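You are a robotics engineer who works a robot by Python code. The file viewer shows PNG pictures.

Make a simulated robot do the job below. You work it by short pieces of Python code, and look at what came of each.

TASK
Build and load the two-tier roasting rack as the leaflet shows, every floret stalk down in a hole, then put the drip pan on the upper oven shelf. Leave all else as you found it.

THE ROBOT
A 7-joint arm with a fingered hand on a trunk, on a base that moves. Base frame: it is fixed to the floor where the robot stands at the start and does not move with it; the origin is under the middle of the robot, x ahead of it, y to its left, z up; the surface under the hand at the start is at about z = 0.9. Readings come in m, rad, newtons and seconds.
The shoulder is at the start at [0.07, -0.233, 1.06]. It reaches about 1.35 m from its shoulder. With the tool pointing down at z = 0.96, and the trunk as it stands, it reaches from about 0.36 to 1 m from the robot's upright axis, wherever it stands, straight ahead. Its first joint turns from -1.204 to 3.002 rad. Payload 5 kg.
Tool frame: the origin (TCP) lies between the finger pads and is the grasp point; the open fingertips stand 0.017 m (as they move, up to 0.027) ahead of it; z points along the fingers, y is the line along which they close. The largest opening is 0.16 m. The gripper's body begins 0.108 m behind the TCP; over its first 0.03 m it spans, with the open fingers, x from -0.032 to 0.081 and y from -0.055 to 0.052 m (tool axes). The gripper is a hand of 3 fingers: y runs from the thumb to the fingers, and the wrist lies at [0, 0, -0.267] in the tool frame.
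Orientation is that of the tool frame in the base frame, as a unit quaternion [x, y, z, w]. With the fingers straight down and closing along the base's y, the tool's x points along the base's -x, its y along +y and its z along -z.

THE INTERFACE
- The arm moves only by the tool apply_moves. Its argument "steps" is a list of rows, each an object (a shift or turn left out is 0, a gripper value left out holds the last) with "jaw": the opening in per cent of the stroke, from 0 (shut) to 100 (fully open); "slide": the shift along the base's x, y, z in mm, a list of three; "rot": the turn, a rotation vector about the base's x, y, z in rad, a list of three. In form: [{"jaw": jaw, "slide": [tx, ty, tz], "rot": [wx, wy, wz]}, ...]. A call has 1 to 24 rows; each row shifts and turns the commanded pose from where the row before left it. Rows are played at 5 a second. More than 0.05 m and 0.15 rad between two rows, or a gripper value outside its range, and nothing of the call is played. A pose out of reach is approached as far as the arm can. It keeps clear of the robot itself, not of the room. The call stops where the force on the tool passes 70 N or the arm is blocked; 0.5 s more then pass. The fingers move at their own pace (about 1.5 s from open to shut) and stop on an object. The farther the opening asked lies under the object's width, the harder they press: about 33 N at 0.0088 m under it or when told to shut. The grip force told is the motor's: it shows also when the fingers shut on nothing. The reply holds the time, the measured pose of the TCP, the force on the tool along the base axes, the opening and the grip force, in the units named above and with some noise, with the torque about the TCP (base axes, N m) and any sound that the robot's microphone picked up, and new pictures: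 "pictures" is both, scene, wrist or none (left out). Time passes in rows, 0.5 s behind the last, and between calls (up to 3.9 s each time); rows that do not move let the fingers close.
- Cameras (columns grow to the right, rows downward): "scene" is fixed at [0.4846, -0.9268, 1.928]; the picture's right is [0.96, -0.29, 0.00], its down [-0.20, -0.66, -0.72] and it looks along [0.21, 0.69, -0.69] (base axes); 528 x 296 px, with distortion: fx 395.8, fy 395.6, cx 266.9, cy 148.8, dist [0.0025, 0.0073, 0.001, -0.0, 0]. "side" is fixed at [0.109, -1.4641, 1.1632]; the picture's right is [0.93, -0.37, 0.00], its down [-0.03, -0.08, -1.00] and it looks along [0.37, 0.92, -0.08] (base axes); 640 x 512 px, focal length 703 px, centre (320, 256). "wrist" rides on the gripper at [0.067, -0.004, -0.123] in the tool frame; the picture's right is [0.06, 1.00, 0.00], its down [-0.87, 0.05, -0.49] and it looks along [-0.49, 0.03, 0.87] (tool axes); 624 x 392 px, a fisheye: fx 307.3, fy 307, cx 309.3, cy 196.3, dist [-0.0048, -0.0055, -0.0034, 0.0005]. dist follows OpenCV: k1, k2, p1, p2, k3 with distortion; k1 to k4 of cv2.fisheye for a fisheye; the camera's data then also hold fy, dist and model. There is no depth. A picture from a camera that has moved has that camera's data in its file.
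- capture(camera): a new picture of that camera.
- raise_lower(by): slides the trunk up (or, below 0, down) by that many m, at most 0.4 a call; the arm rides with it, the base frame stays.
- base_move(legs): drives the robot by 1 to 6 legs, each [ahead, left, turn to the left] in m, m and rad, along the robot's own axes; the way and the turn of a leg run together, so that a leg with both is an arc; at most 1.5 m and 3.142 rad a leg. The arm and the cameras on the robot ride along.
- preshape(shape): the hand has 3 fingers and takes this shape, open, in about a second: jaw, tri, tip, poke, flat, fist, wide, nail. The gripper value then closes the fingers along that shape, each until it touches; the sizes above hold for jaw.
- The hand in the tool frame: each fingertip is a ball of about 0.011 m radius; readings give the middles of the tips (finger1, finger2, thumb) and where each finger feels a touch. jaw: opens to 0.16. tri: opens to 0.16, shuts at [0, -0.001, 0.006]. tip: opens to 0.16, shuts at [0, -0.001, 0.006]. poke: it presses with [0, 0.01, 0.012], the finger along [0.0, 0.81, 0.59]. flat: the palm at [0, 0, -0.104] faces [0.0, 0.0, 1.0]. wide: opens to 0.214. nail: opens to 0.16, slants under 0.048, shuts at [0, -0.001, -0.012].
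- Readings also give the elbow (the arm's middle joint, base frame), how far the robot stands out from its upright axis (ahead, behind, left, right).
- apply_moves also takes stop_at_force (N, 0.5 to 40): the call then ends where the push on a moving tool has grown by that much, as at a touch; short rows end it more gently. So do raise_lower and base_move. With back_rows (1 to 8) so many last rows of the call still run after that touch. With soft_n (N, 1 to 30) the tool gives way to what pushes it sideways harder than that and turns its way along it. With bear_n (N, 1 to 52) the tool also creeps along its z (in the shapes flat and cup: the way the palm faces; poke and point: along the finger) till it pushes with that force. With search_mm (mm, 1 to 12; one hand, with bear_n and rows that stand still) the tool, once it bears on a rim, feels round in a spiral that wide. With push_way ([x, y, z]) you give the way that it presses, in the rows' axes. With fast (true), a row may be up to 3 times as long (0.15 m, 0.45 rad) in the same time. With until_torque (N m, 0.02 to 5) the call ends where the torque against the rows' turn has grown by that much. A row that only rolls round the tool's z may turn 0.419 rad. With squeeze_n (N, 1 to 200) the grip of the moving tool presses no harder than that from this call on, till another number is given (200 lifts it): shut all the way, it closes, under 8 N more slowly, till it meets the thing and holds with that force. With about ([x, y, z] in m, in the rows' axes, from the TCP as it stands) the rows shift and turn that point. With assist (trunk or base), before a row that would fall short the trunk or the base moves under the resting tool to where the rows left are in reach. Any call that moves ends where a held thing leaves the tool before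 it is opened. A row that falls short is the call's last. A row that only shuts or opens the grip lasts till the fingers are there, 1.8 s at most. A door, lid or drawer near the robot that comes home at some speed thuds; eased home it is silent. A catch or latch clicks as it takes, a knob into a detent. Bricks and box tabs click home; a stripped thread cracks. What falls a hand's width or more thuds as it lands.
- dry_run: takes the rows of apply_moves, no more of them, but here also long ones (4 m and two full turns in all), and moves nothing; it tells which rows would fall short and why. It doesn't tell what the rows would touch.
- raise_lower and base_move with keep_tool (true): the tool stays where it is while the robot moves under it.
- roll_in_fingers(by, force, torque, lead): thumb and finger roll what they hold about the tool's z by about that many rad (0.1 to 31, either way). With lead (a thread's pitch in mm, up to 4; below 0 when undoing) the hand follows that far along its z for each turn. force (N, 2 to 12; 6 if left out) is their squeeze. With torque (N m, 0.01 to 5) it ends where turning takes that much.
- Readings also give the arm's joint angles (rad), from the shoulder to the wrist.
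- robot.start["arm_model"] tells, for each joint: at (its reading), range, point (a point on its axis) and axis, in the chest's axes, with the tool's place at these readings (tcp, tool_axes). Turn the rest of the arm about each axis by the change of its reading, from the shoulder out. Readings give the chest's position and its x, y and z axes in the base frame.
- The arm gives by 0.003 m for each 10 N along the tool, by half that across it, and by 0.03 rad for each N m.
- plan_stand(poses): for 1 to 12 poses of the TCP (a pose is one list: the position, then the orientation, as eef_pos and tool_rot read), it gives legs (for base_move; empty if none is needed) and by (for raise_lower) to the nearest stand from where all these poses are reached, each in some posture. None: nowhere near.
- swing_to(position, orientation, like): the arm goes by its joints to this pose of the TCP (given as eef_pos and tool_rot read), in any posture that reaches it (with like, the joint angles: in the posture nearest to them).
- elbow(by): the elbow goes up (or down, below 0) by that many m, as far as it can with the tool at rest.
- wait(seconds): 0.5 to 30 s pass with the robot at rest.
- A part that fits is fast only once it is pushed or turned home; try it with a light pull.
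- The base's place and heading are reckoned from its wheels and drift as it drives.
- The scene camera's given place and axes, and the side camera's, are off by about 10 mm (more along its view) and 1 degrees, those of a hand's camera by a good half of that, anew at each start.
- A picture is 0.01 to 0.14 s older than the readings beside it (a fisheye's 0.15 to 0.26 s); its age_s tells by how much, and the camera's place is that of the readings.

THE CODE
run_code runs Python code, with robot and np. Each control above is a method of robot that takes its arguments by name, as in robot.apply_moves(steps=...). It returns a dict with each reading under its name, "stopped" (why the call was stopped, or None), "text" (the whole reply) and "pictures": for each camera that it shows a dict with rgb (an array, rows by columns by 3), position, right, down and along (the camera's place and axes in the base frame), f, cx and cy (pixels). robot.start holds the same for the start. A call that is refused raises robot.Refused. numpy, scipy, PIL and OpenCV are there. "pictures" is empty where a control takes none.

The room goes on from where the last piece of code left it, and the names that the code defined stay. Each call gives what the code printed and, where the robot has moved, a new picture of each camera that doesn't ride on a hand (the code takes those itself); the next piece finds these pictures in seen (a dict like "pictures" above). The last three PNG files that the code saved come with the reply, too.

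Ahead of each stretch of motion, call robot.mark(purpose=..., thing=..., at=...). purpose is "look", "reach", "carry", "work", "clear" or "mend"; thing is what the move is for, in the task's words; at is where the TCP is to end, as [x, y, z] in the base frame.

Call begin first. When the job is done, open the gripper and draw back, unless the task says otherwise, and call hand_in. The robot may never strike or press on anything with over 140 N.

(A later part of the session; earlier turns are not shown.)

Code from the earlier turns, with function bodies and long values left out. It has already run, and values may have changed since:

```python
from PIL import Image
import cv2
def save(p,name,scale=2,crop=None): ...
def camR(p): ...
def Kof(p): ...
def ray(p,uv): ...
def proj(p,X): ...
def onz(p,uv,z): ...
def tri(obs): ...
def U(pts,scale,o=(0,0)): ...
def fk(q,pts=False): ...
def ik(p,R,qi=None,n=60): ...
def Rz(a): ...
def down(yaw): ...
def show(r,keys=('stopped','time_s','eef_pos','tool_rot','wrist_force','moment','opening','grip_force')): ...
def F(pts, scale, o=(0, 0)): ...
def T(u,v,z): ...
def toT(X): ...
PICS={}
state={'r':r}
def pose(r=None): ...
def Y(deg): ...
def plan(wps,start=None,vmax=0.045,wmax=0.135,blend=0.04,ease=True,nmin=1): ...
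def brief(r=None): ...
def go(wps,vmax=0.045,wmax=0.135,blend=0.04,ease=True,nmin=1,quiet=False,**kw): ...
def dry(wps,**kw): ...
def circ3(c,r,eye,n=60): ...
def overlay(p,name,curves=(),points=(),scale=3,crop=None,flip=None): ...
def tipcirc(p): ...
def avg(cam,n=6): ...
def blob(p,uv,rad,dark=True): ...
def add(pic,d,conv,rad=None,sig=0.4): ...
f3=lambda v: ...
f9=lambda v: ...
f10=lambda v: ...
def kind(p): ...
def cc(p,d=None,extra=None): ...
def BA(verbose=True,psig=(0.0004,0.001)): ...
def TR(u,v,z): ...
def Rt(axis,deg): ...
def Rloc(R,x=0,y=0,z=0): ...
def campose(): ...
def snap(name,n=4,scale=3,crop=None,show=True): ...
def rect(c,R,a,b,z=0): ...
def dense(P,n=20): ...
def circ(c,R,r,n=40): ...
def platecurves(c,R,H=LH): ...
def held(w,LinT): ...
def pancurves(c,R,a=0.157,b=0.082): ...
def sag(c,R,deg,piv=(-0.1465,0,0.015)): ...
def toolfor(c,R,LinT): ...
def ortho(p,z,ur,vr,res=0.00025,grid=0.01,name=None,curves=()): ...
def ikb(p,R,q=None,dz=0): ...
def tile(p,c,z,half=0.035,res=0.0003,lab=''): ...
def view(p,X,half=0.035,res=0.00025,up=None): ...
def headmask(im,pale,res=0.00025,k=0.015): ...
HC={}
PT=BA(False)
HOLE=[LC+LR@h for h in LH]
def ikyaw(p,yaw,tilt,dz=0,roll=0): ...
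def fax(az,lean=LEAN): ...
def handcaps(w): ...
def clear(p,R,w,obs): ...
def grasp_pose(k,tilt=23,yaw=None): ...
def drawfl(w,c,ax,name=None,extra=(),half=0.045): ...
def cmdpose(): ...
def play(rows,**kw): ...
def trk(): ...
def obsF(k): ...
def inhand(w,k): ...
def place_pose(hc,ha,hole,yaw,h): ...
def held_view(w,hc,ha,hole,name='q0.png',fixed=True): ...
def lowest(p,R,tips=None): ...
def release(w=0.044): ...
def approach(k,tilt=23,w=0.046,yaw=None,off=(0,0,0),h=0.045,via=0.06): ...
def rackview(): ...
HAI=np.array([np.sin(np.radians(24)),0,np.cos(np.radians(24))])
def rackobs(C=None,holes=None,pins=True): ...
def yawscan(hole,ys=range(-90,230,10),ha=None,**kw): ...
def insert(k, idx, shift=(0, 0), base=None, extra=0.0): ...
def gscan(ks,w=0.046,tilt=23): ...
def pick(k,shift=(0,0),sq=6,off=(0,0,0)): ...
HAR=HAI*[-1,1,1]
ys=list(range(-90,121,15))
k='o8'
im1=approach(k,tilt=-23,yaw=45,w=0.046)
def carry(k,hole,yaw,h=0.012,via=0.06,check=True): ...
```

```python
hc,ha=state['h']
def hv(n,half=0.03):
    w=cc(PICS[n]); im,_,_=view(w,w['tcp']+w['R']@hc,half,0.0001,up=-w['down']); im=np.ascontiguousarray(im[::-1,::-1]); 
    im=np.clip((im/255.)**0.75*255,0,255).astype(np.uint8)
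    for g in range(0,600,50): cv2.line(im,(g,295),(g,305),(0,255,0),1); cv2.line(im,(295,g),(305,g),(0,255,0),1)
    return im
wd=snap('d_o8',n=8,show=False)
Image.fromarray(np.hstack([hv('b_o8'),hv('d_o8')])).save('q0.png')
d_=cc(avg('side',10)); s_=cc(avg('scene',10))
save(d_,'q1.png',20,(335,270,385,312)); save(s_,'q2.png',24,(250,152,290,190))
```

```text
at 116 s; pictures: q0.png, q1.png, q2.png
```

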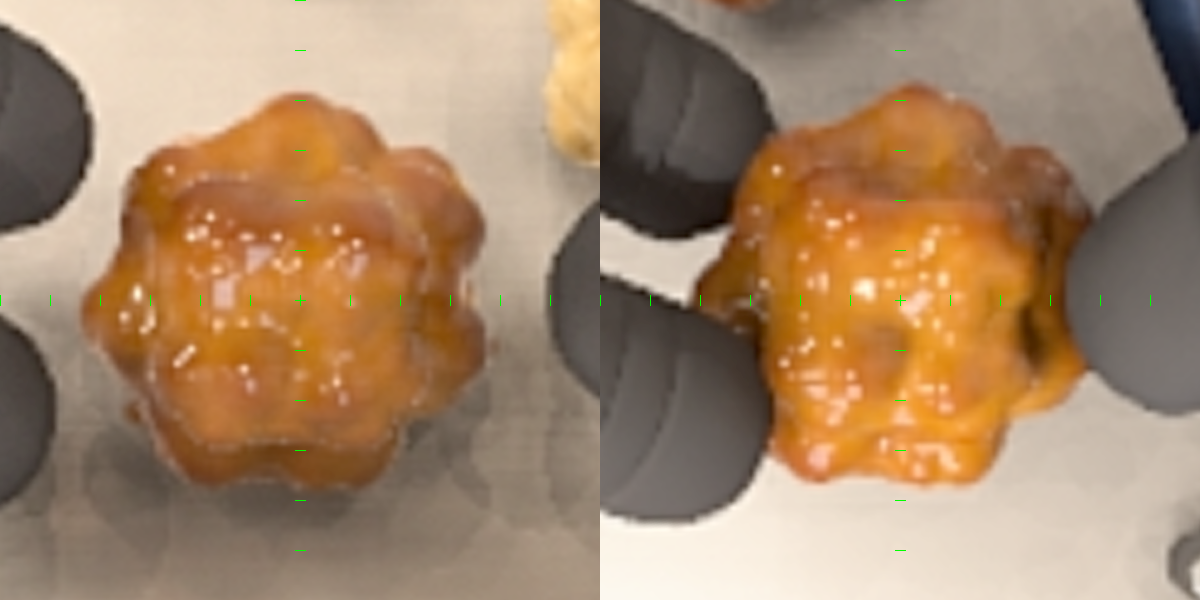

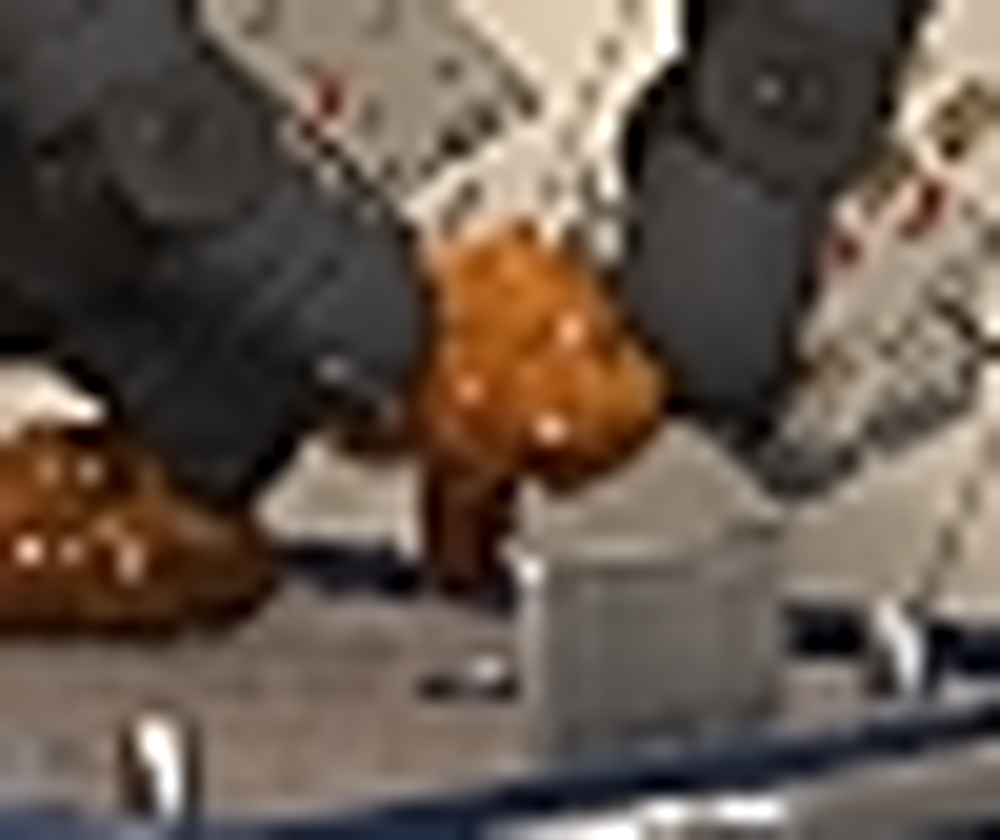

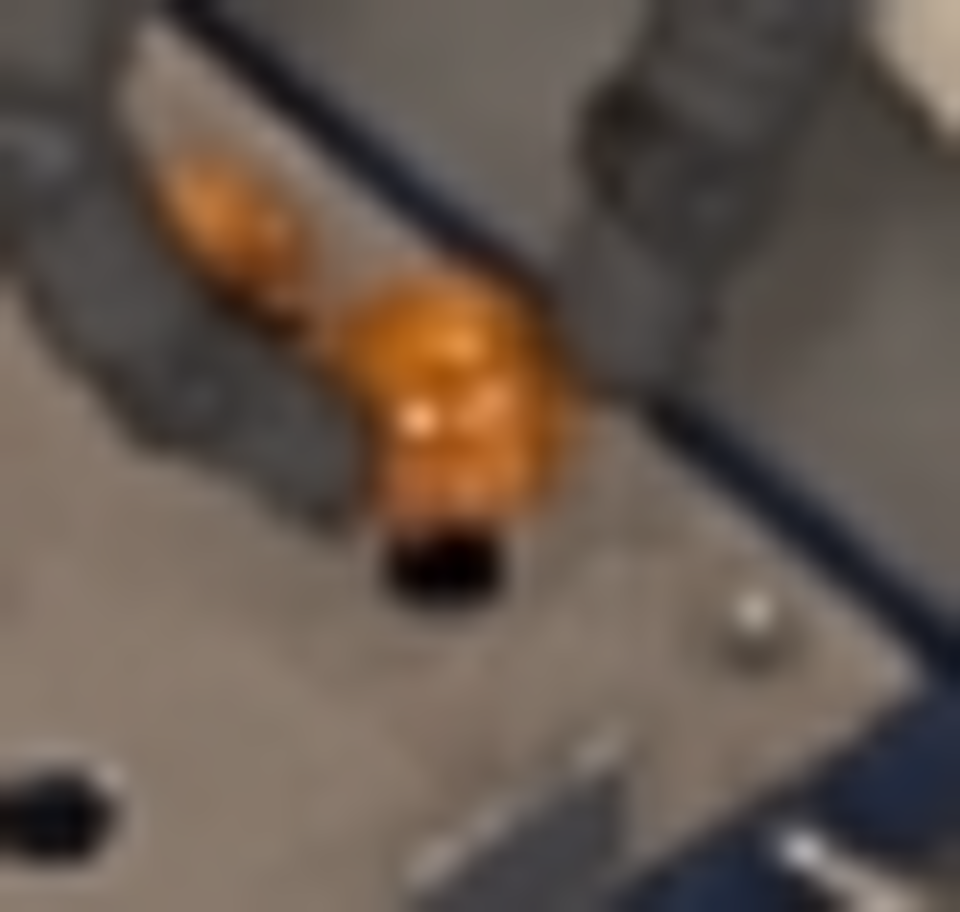

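```python
im0=insert('o8',6,(2,-2.5),extra=-0.001)
if im0 is not None:
    print([(y,round(clear(*grasp_pose('o6',-23,y)[:2],0.044,obsF('o6'))*1000,1)) for y in (15,20,25,30,35,40)])
    Image.fromarray(np.hstack([im0,rackview()])).save('q0.png'); save(avg('side',4),'q1.png',12,(305,270,400,320))
```

```text
t 117.7 uvz [ 0.677  -0.3698  0.9557] F [0.0, 0.4, -0.5] M [0.02, 0.02, -0.01] open 0.0283 grip 6.1 q [1.93, 0.901, -2.428, 1.754, -1.365, -0.031, -0.367] 
    ['touch: [[0.0077, 0.0156, 0.0068], [-0.0118, 0.0175, 0.0046], [-0.0019, -0.0176, 0.009]]', "joints allow a turn about the tool's z of: [3.316, -2.618]"]
went 15.3 of 14.9
[(15, np.float64(4.5)), (20, np.float64(5.0)), (25, np.float64(3.2)), (30, np.float64(4.0)), (35, np.float64(1.4)), (40, np.float64(1.8))]
at 119 s; pictures: scene, side, q0.png, q1.png
```

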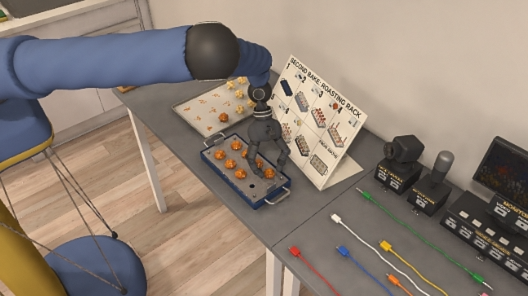

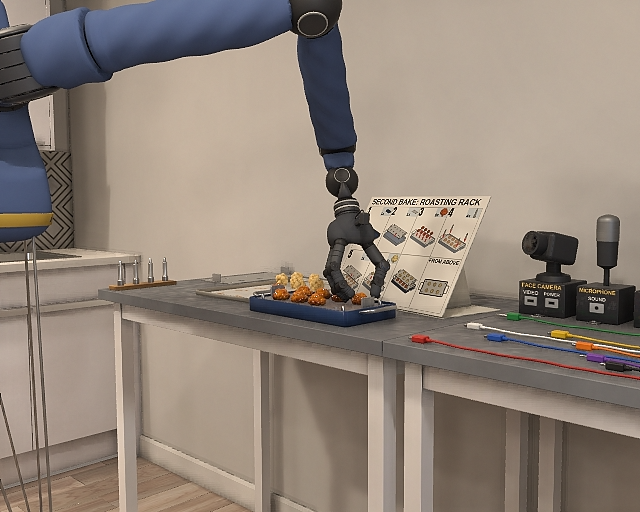

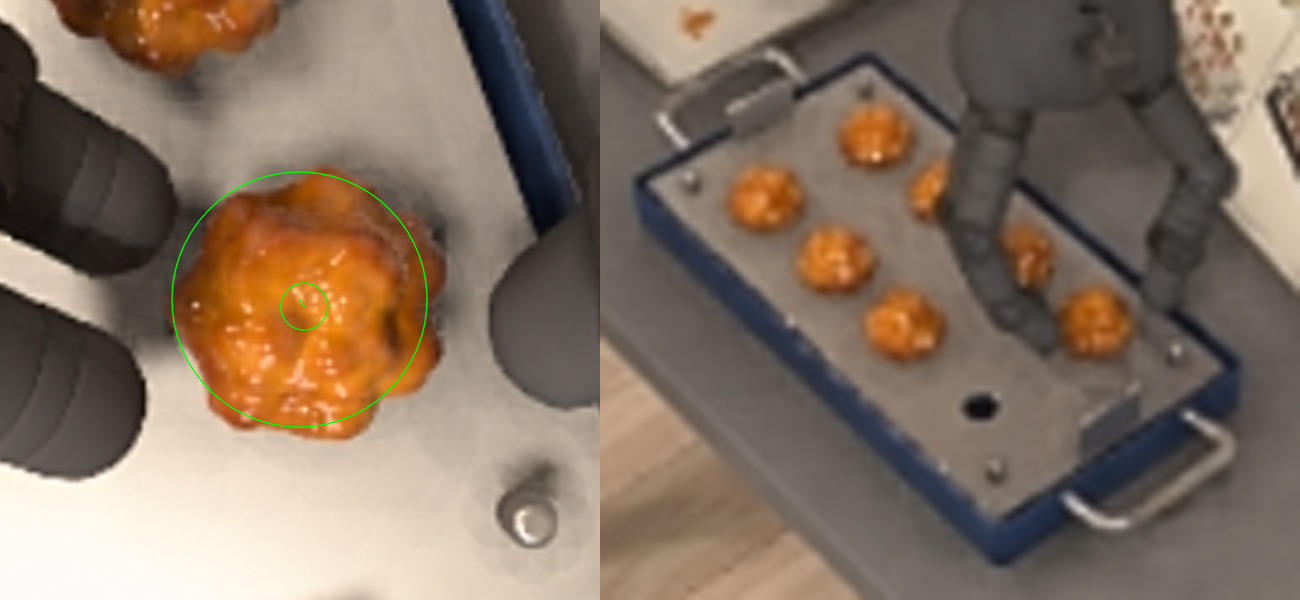

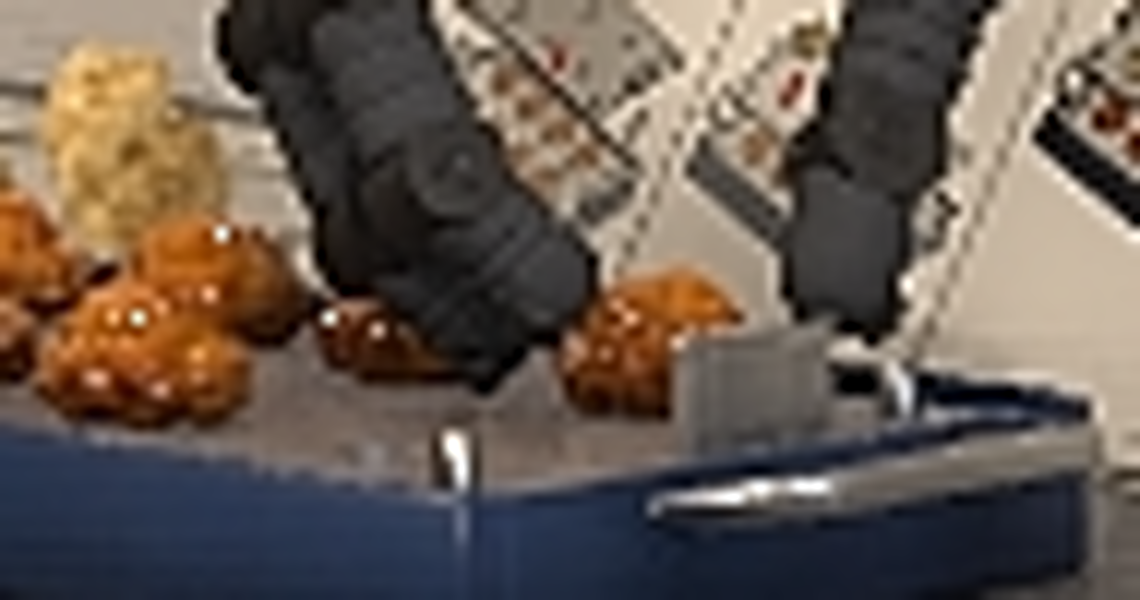

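```python
k='o6'; im1=approach(k,tilt=-23,yaw=32,w=0.045)
Image.fromarray(np.hstack([im1,rackview()])).save('q0.png')
```

```text
t 122.0 uvz [ 0.7486 -0.0212  0.9749] F [-0.1, 0.3, -0.5] M [0.02, 0.0, 0.0] open 0.0433 grip 0.1 q [1.756, 0.937, -2.07, 2.082, -0.864, -0.274, 0.48] 
    ["joints allow a turn about the tool's z of: [2.618, -3.491]"]
    err mm [-0.6 -1.9 -0. ] deg [-0.26  0.16  0.09] rows 12
    cam-cmd mm [ 0.2 -2.1 -0.7] deg [-0.19  0.2   0.14]
clear 2.7
at 122 s; pictures: scene, side, q0.png
```

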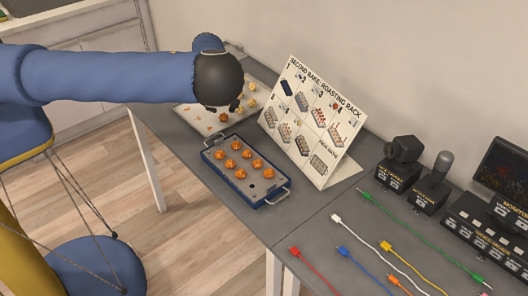

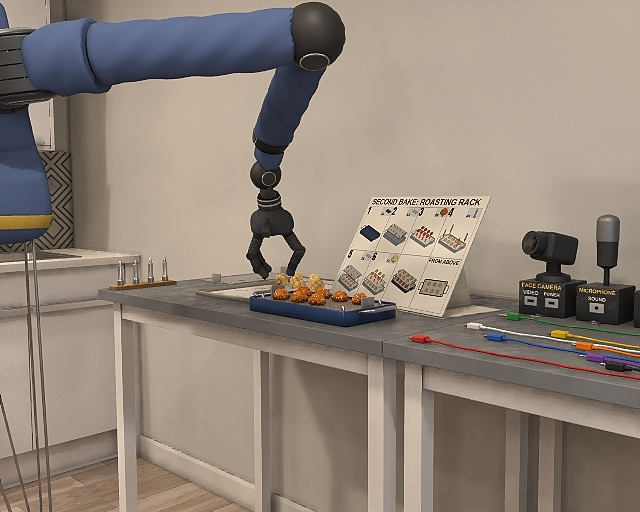

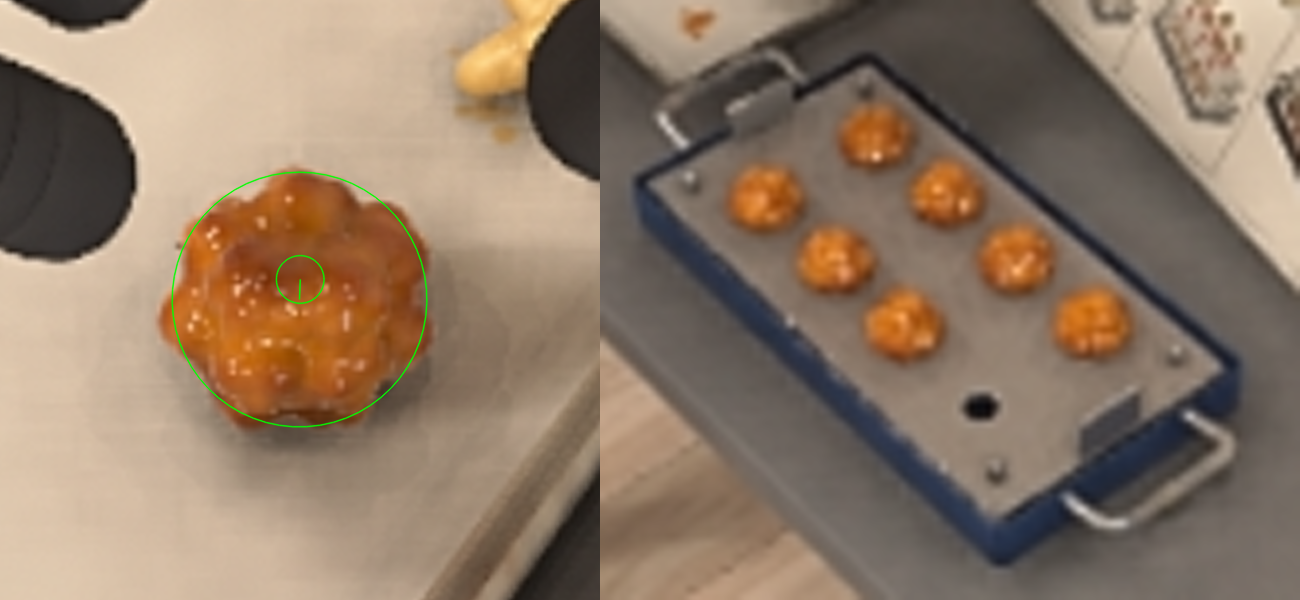

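```python
print(yawscan(HOLE[7],range(40,100,5),ha=HAR))
pick('o6',(0,0.5)); hc,ha=state['h']; state['h']=(hc+[-0.001,0.001,0],ha)
carry('o6',HOLE[7],65,via=0.07)
hc,ha=state['h']; Image.fromarray(np.hstack([hv('b_o6'),hv('d_o6')])).save('q1.png')
```

```text
{40: -5, 45: -2, 50: 1, 55: 4, 60: 7, 65: 10, 70: 8, 75: 6, 80: 5, 85: 4, 90: 3, 95: 2}
t 124.3 uvz [ 0.7499 -0.0196  0.9309] F [-0.3, -0.1, 1.4] M [0.0, 0.0, 0.0] open 0.0283 grip 4.5 q [1.682, 0.918, -2.084, 2.044, -0.799, -0.318, 0.435] 
    ['mean force: [-0.14, 0.09, 0.58]', 'touch: [[0.0092, 0.0185, 0.0094], [-0.0092, 0.0179, 0.0052], [-0.0008, -0.0187, 0.0091]]', "joints allow a turn about the tool's z of: [2.618, -3.491]"]
[0.0014 0.0005 0.0095] [-0.4094  0.035   0.9117]
t 127.2 uvz [ 0.6044 -0.3661  0.9696] F [1.4, 0.2, -0.1] M [0.03, 0.02, -0.02] open 0.0285 grip 6.2 q [1.984, 1.014, -2.423, 1.96, -1.433, -0.136, -0.255] 
    ['touch: [[0.0095, 0.0182, 0.0091], [-0.0094, 0.0169, 0.0053], [-0.0011, -0.0172, 0.0093]]', "joints allow a turn about the tool's z of: [3.142, -2.618]"]
    err mm [ 0.5 -0.9 -0.1] deg [ 0.03 -0.28  0.28] rows 12
    cam-cmd mm [ 0.8 -0.2 -0.3] deg [-0.01 -0.16  0.14]
at 127 s; pictures: scene, side, q0.png, q1.png
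```

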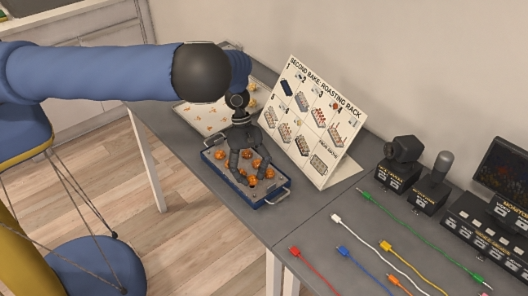

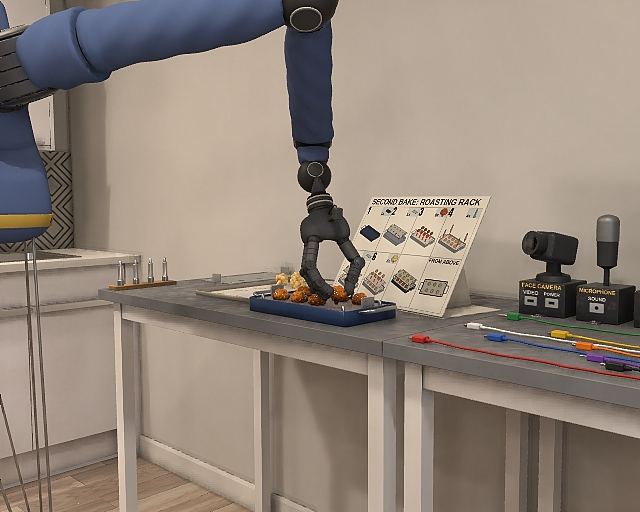

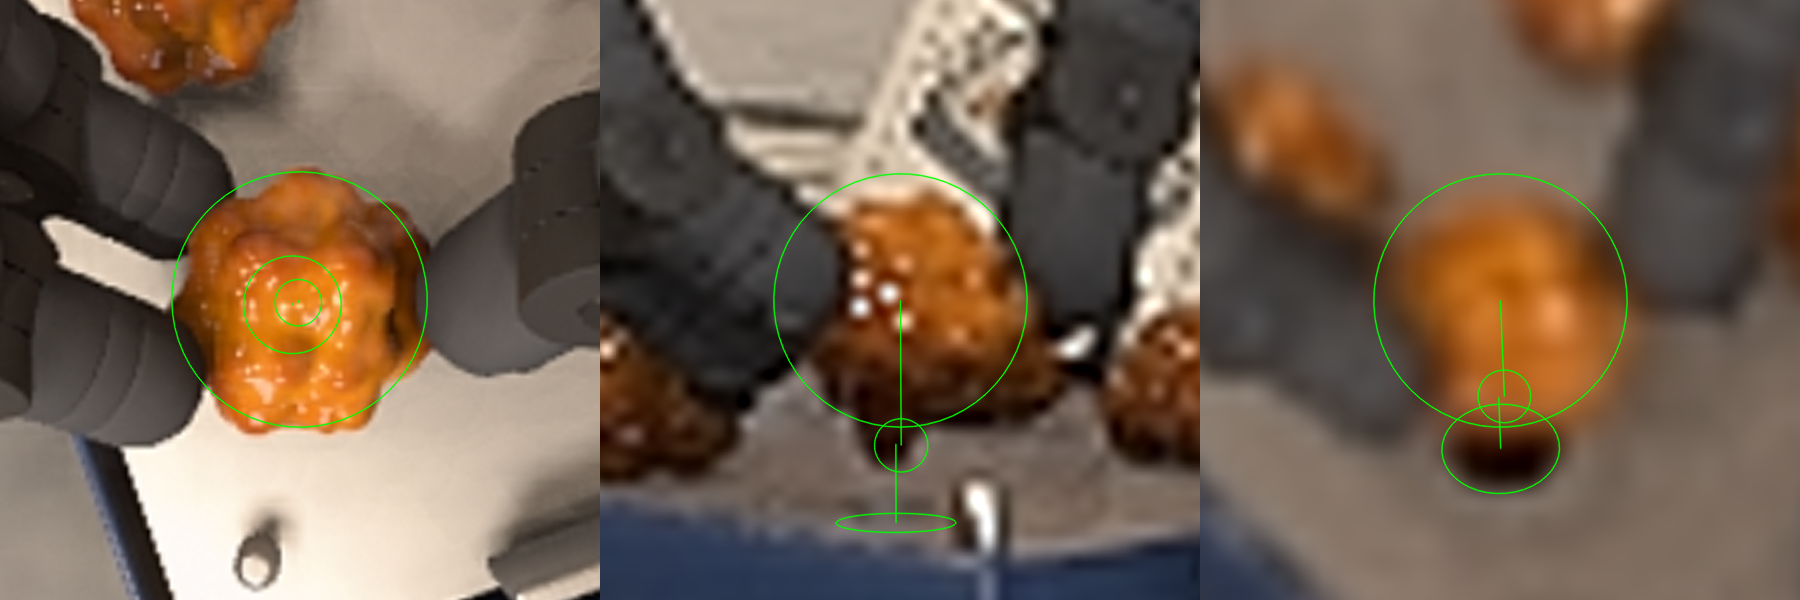

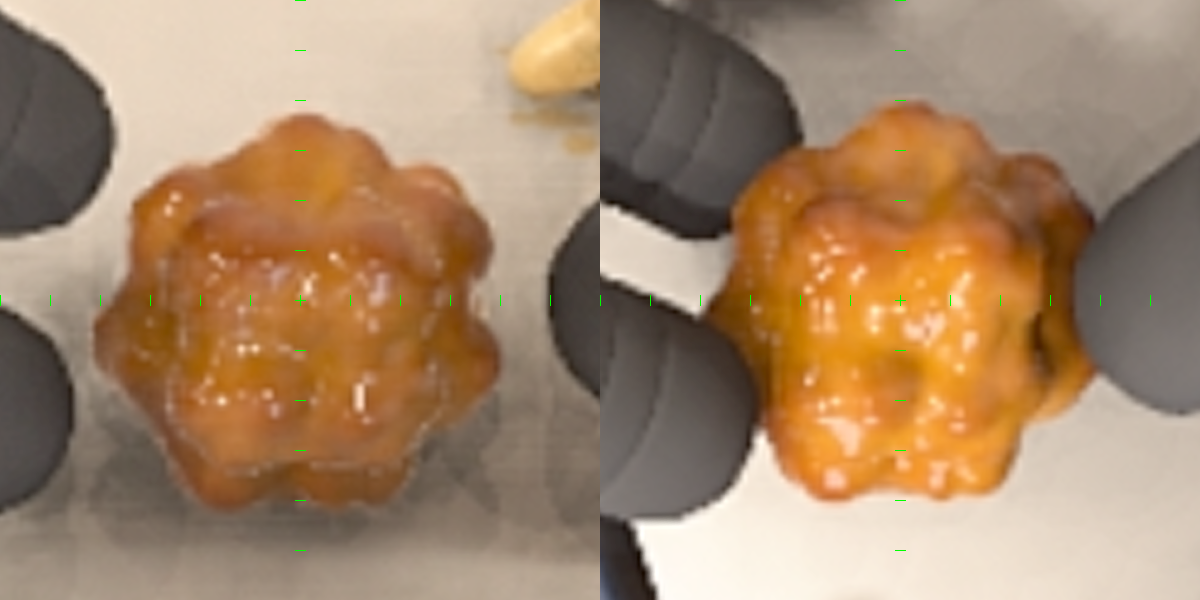

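```python
im0=insert('o6',7,(1,-0.5),extra=-0.001)
for k in('P0','P1','P2','P3'): print(k,toT(PT[k]))
def postcurves(b,R=np.eye(3)):
    return [circ(b,R,0.009),circ(b+R@[0,0,0.014],R,0.009),circ(b+R@[0,0,0.06],R,0.007),circ(b+R@[0,0,0.072],R,0.0035)]
PB=[T(*toT(PT['P%d'%i])[:2],0.911) for i in range(4)]
def zoom(p,c,curves,half=0.05,res=0.00015):
    wr=kind(p)=='wrist'
    im,to3,to2=view(p,c,half,res,up=p['down'] if wr else -p['down'])
    for q in curves: cv2.polylines(im,[(to2(q)*16).astype(np.int32)],False,(0,255,0),1,cv2.LINE_AA,4)
    return im
Image.fromarray(np.hstack([zoom(cc(PICS[n]),PB[0]+[0,0,0.035],postcurves(PB[0])+postcurves(PB[1])) for n in('w4','w3','w11')])).save('q1.png')
Image.fromarray(np.hstack([im0,rackview()])).save('q0.png')
```

```text
t 128.2 uvz [ 0.6042 -0.3683  0.9571] F [0.5, 0.4, -1.1] M [-0.01, -0.02, -0.01] open 0.0285 grip 6.6 q [1.96, 1.012, -2.423, 1.948, -1.417, -0.148, -0.258] 
    ['touch: [[0.0108, 0.0179, 0.0089], [-0.0083, 0.0171, 0.0049], [-0.0016, -0.0184, 0.0089]]', "joints allow a turn about the tool's z of: [3.142, -2.618]"]
went 12.6 of 13.4
P0 [0.5615 0.4461 0.982 ]
P1 [0.6109 0.4462 0.9819]
P2 [0.6591 0.444  0.9818]
P3 [0.7092 0.4446 0.9812]
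at 130 s; pictures: scene, side, q0.png
```

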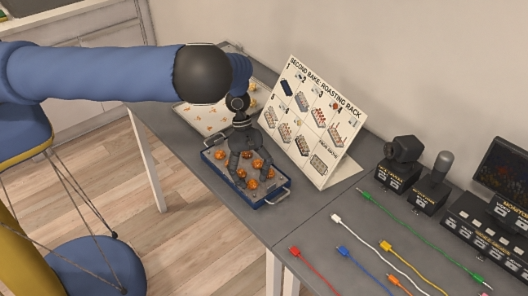

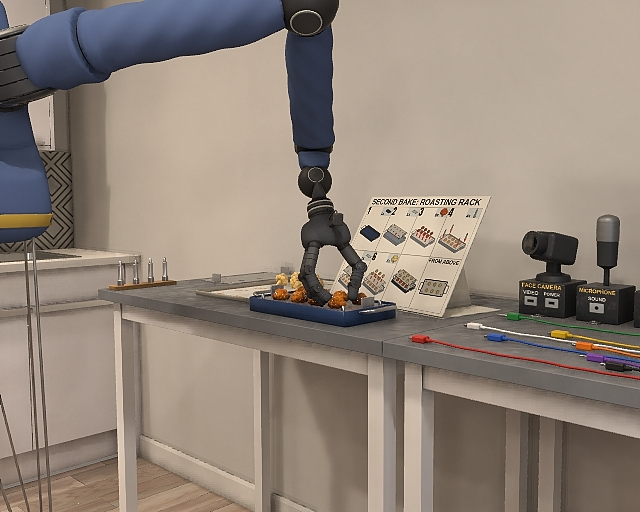

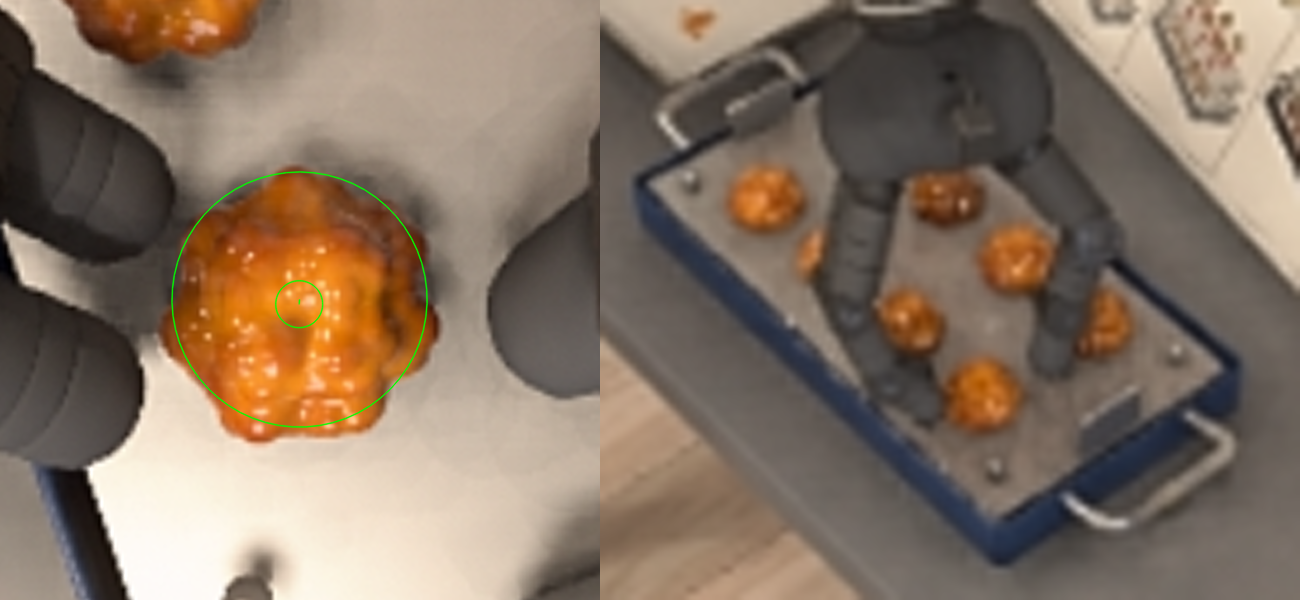

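View /workdir/runs/start0/q1.png

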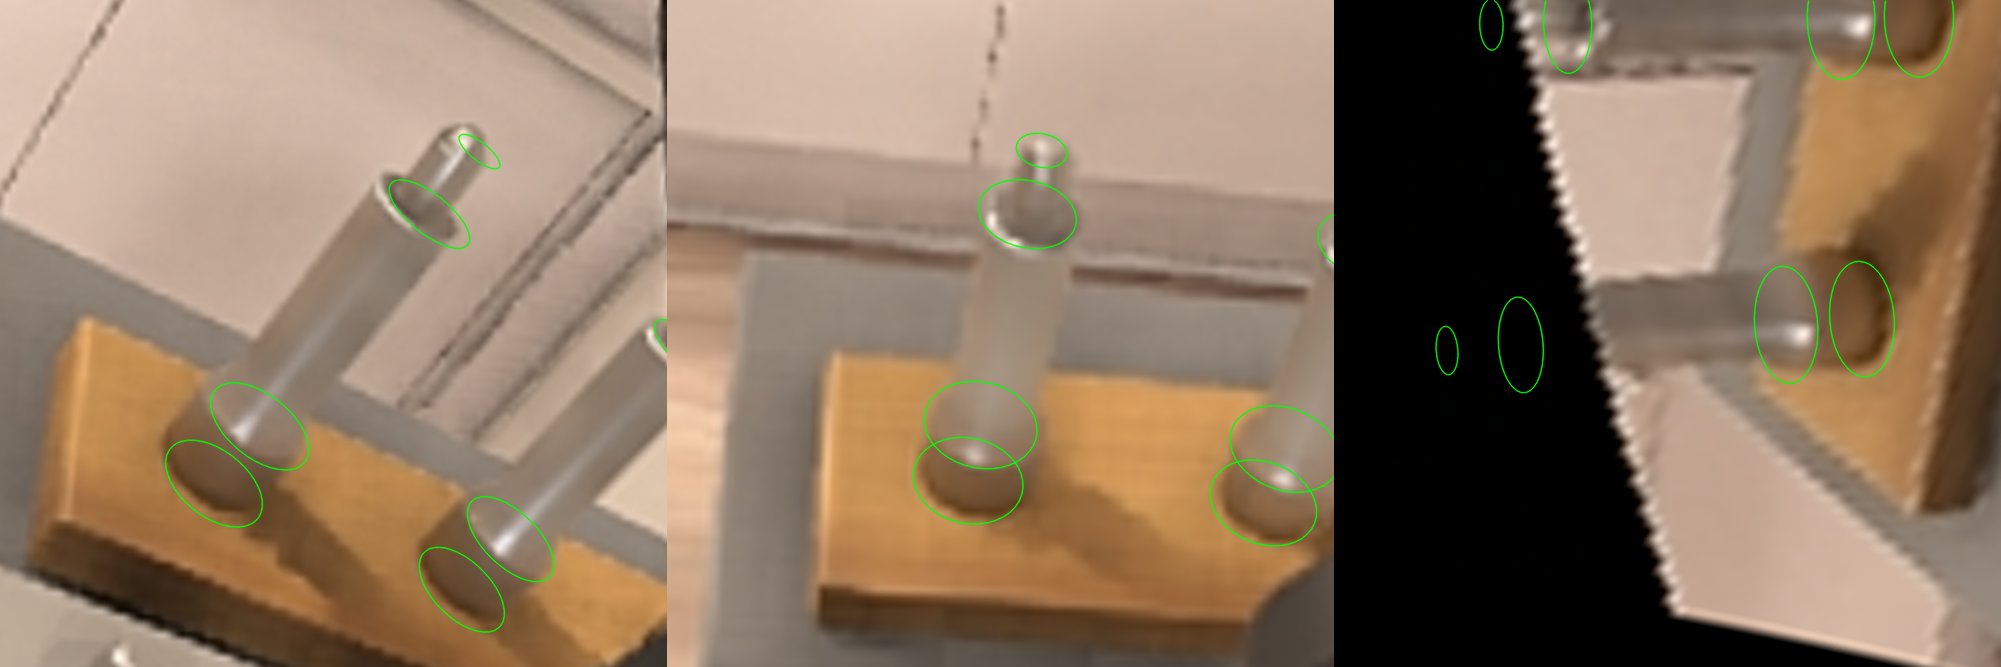

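```python
PB=[T(0.5610,0.4468,0.912),T(0.6103,0.4460,0.912),T(0.6597,0.4452,0.912),T(0.7090,0.4445,0.912)]
PIN_T=np.array([0,0.004,0.051])   # post foot in the tool frame
def post_approach(i,yaw=15,via=0.07):
    R=Y(yaw); pg=PB[i]-R@PIN_T; p,R0_=cmdpose()
    robot.mark(purpose='reach',thing='post %d'%(i+1),at=list(pg)); top=max(p[2]+via,1.03)
    mid=pg+(p-pg)*0.06; mid[2]=max(top,1.045)
    wps=[(np.r_[p[:2],top],R0_,None),(mid,R,0.032),(pg+[0,0,0.045],R,0.032)]
    r=go(wps); trk(); state['g']=(pg,R,0.032)
    w=snap('a_P%d'%i,show=False,n=3); return zoom(w,PB[i]+[0,0,0.04],postcurves(PB[i]),0.045)
im1=post_approach(0); Image.fromarray(np.hstack([im1,rackview()])).save('q2.png'); save(PICS['a_P0']['rgb'][::-1,::-1],'w.png',3)
```

```text
t 134.6 uvz [0.5629 0.4438 1.0074] F [-0.2, -0.6, -0.8] M [-0.04, 0.02, -0.01] open 0.0328 grip 0.0 q [1.784, -0.058, -1.904, 1.894, -1.182, 0.093, 1.67] 
    ["joints allow a turn about the tool's z of: [1.396, -4.887]"]
    err mm [ 0.8  0.9 -0.6] deg [0.   0.   0.09] rows 22
    cam-cmd mm [ 0.7 -0.3  0. ] deg [ 0.01  0.05 -0.04]
at 135 s; pictures: scene, side, q2.png, w.png
```

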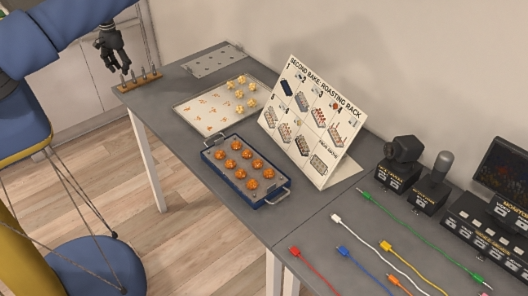

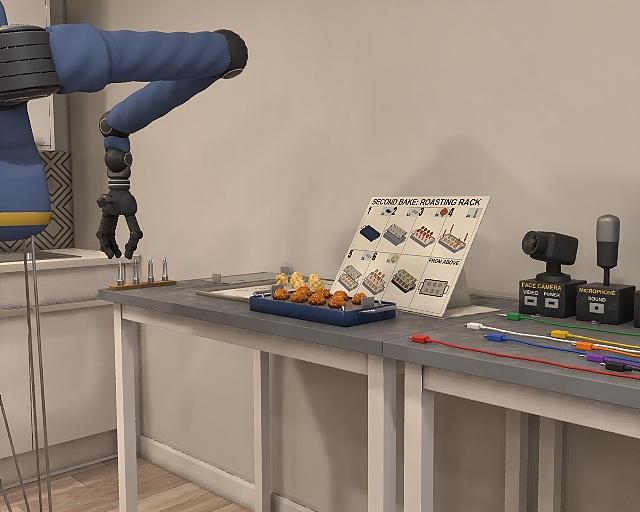

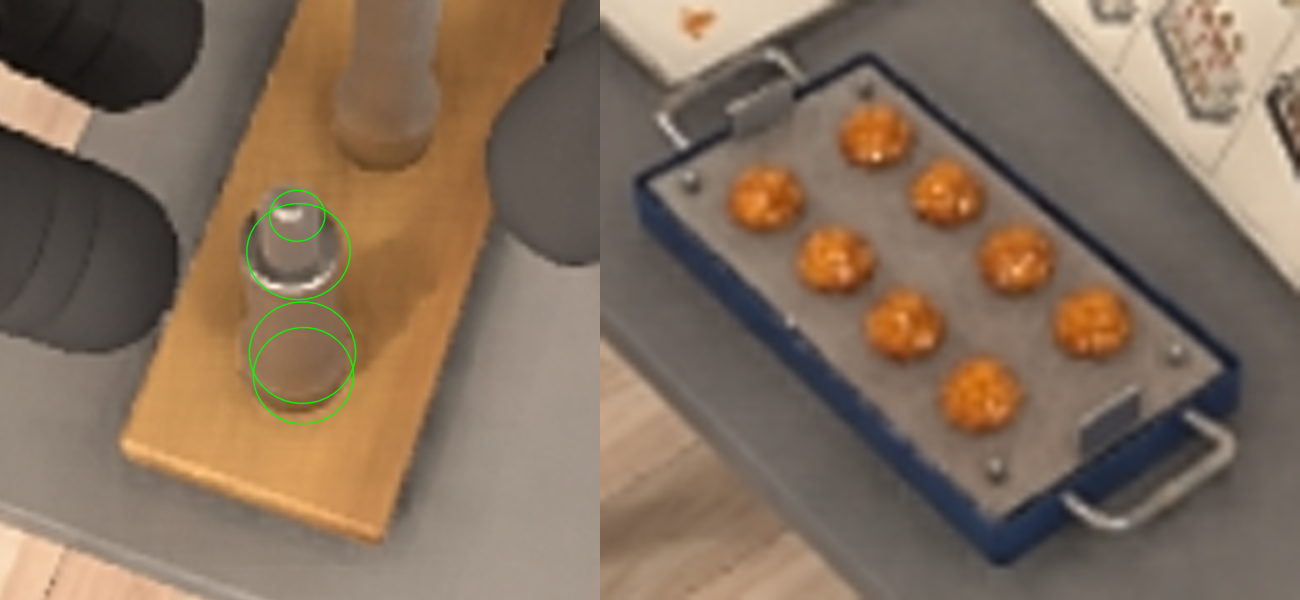

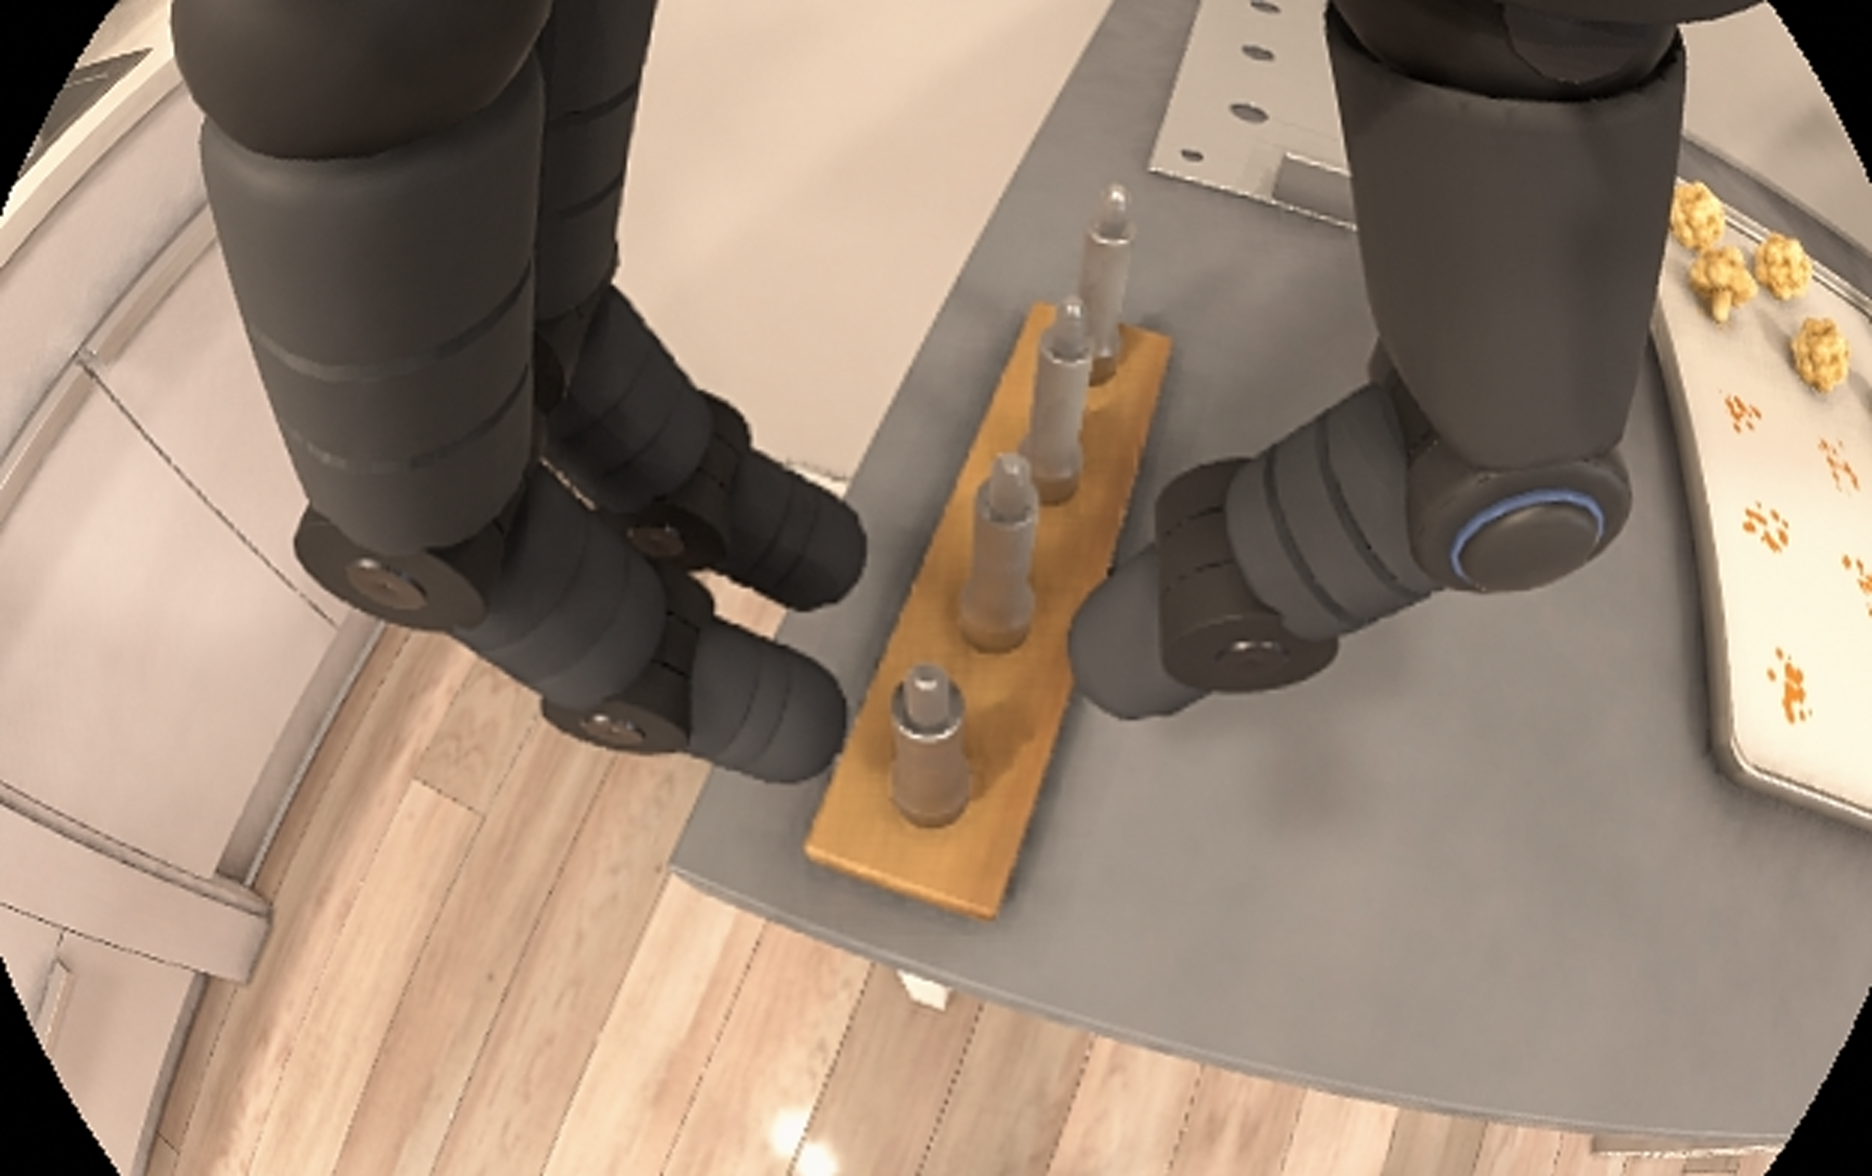

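```python
for i in range(4): PB[i]=PB[i]+T(0.0006,0.001,0)
def post_pick(i,shift=(0,0),sq=10):
    _,R,w=state['g']; PB[i]=PB[i]+T(shift[0],shift[1],0)/1000; pg=PB[i]-R@PIN_T
    e=campose()[0]-cmdpose()[0]; pg=pg-0.5*e
    go([(pg,R,0.02)],vmax=0.02,quiet=True)
    wb=snap('b_P%d'%i,show=False,n=2)
    r=play([{'jaw':0},{'jaw':0},{'jaw':0}],squeeze_n=sq); state['jaw']=0; brief(); print(r['fingertips'])
    wc=snap('c_P%d'%i,show=False,n=3)
    return np.hstack([zoom(x,PB[i]+[0,0,0.04],postcurves(PB[i]),0.045) for x in(wb,wc)])
im=post_pick(0); Image.fromarray(np.hstack([im,zoom(cc(avg('side',4)),PB[0]+[0,0,0.04],postcurves(PB[0]),0.045)])).save('q0.png')
```

```text
t 137.5 uvz [0.5642 0.4432 0.9648] F [-0.3, -0.3, 0.1] M [0.0, 0.03, -0.07] open 0.0 grip 6.9 q [1.728, -0.072, -1.943, 1.864, -1.162, 0.04, 1.651] 
    ['mean force: [-0.06, 0.19, 0.09]', 'touch: [[0.0075, 0.0095, 0.0055], [-0.006, 0.0056, 0.0038], [0.0, -0.0004, 0.0055]]', "joints allow a turn about the tool's z of: [1.396, -4.538]"]
[[0.0152, 0.0111, 0.0058], [-0.0149, 0.0061, 0.005], [0.0001, -0.0098, 0.0046]]
at 137 s; pictures: scene, side, q0.png
```

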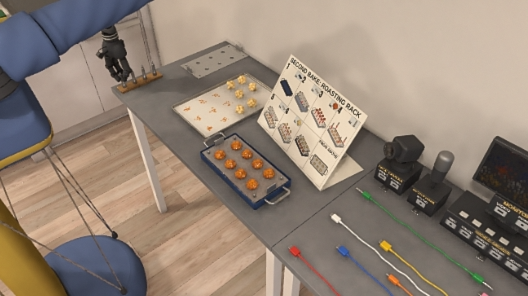

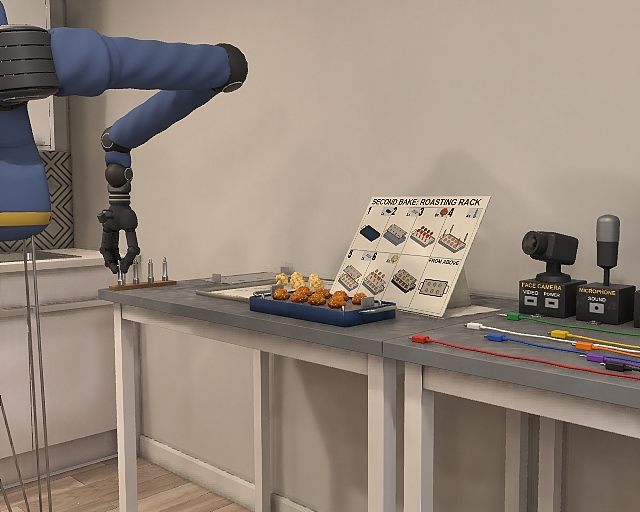

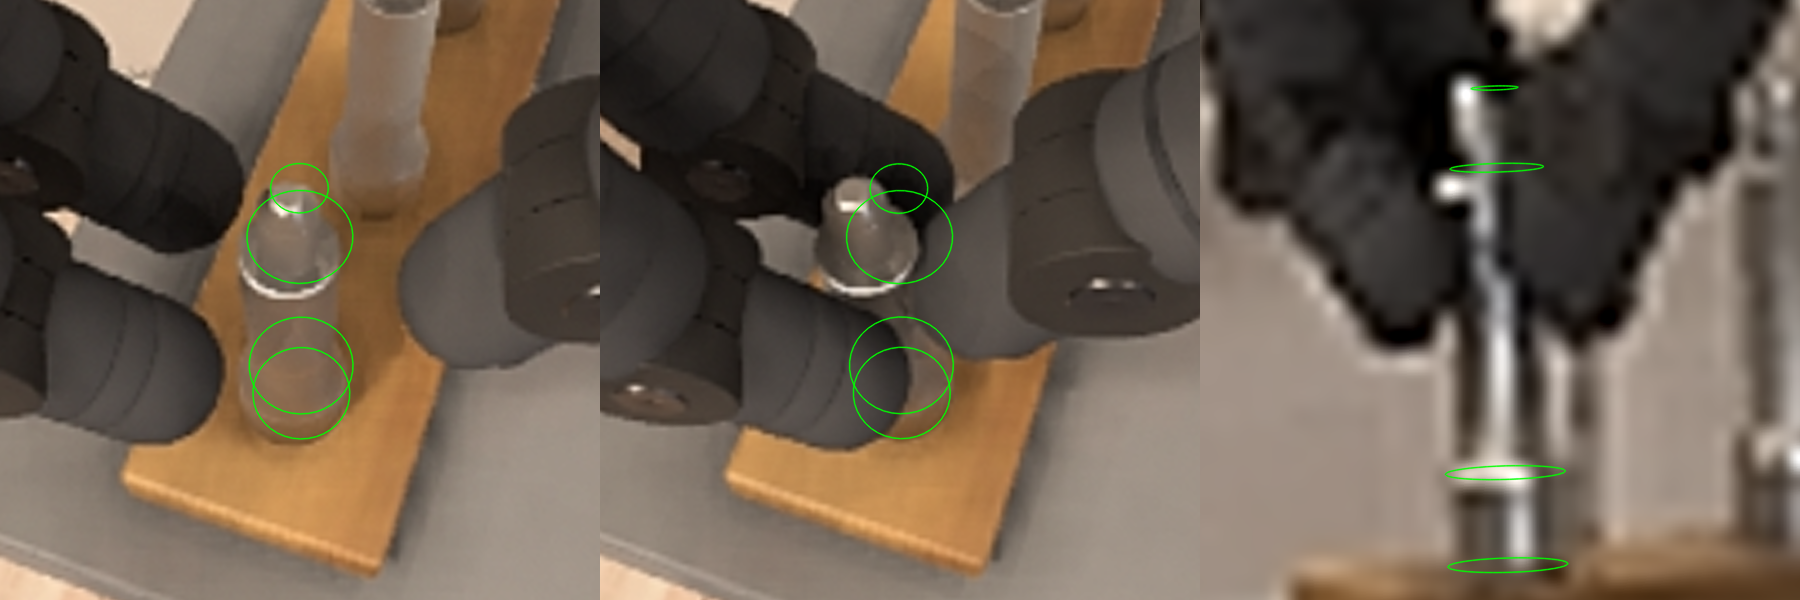

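```python
robot.mark(purpose='mend',thing='post 1, firmer grip',at=list(cmdpose()[0]))
r=robot.preshape(shape='tri'); state['r']=r; brief(); print(r['fingertips']); state['jaw']=0.16
r=play([{'jaw':0.024/0.16*100}],squeeze_n=200); state['jaw']=0.024; brief(); print(r['fingertips'])
wb=snap('b2_P0',n=3,show=False)
Image.fromarray(zoom(wb,PB[0]+[0,0,0.04],postcurves(PB[0])+tipcirc(wb),0.06)).save('q0.png')
```

```text
t 138.4 uvz [0.5652 0.4435 0.9655] F [-0.3, 0.6, 0.4] M [0.02, 0.0, 0.02] open 0.1598 grip 0.1 q [1.728, -0.072, -1.943, 1.864, -1.162, 0.04, 1.651] 
[[0.0154, 0.082, 0.0087], [-0.0144, 0.083, 0.0094], [0.0, -0.0872, 0.0073]]
t 141.4 uvz [0.5652 0.4434 0.9656] F [0.9, -0.5, 0.7] M [-0.01, 0.03, 0.02] open 0.0222 grip 0.1 q [1.728, -0.072, -1.943, 1.864, -1.162, 0.04, 1.651] 
    ['mean force: [0.11, 0.08, -0.04]', "joints allow a turn about the tool's z of: [1.396, -4.538]"]
[[0.0157, 0.022, 0.0072], [-0.015, 0.0221, 0.0068], [-0.0002, -0.0243, 0.0046]]
at 141 s; pictures: scene, side, q0.png
```

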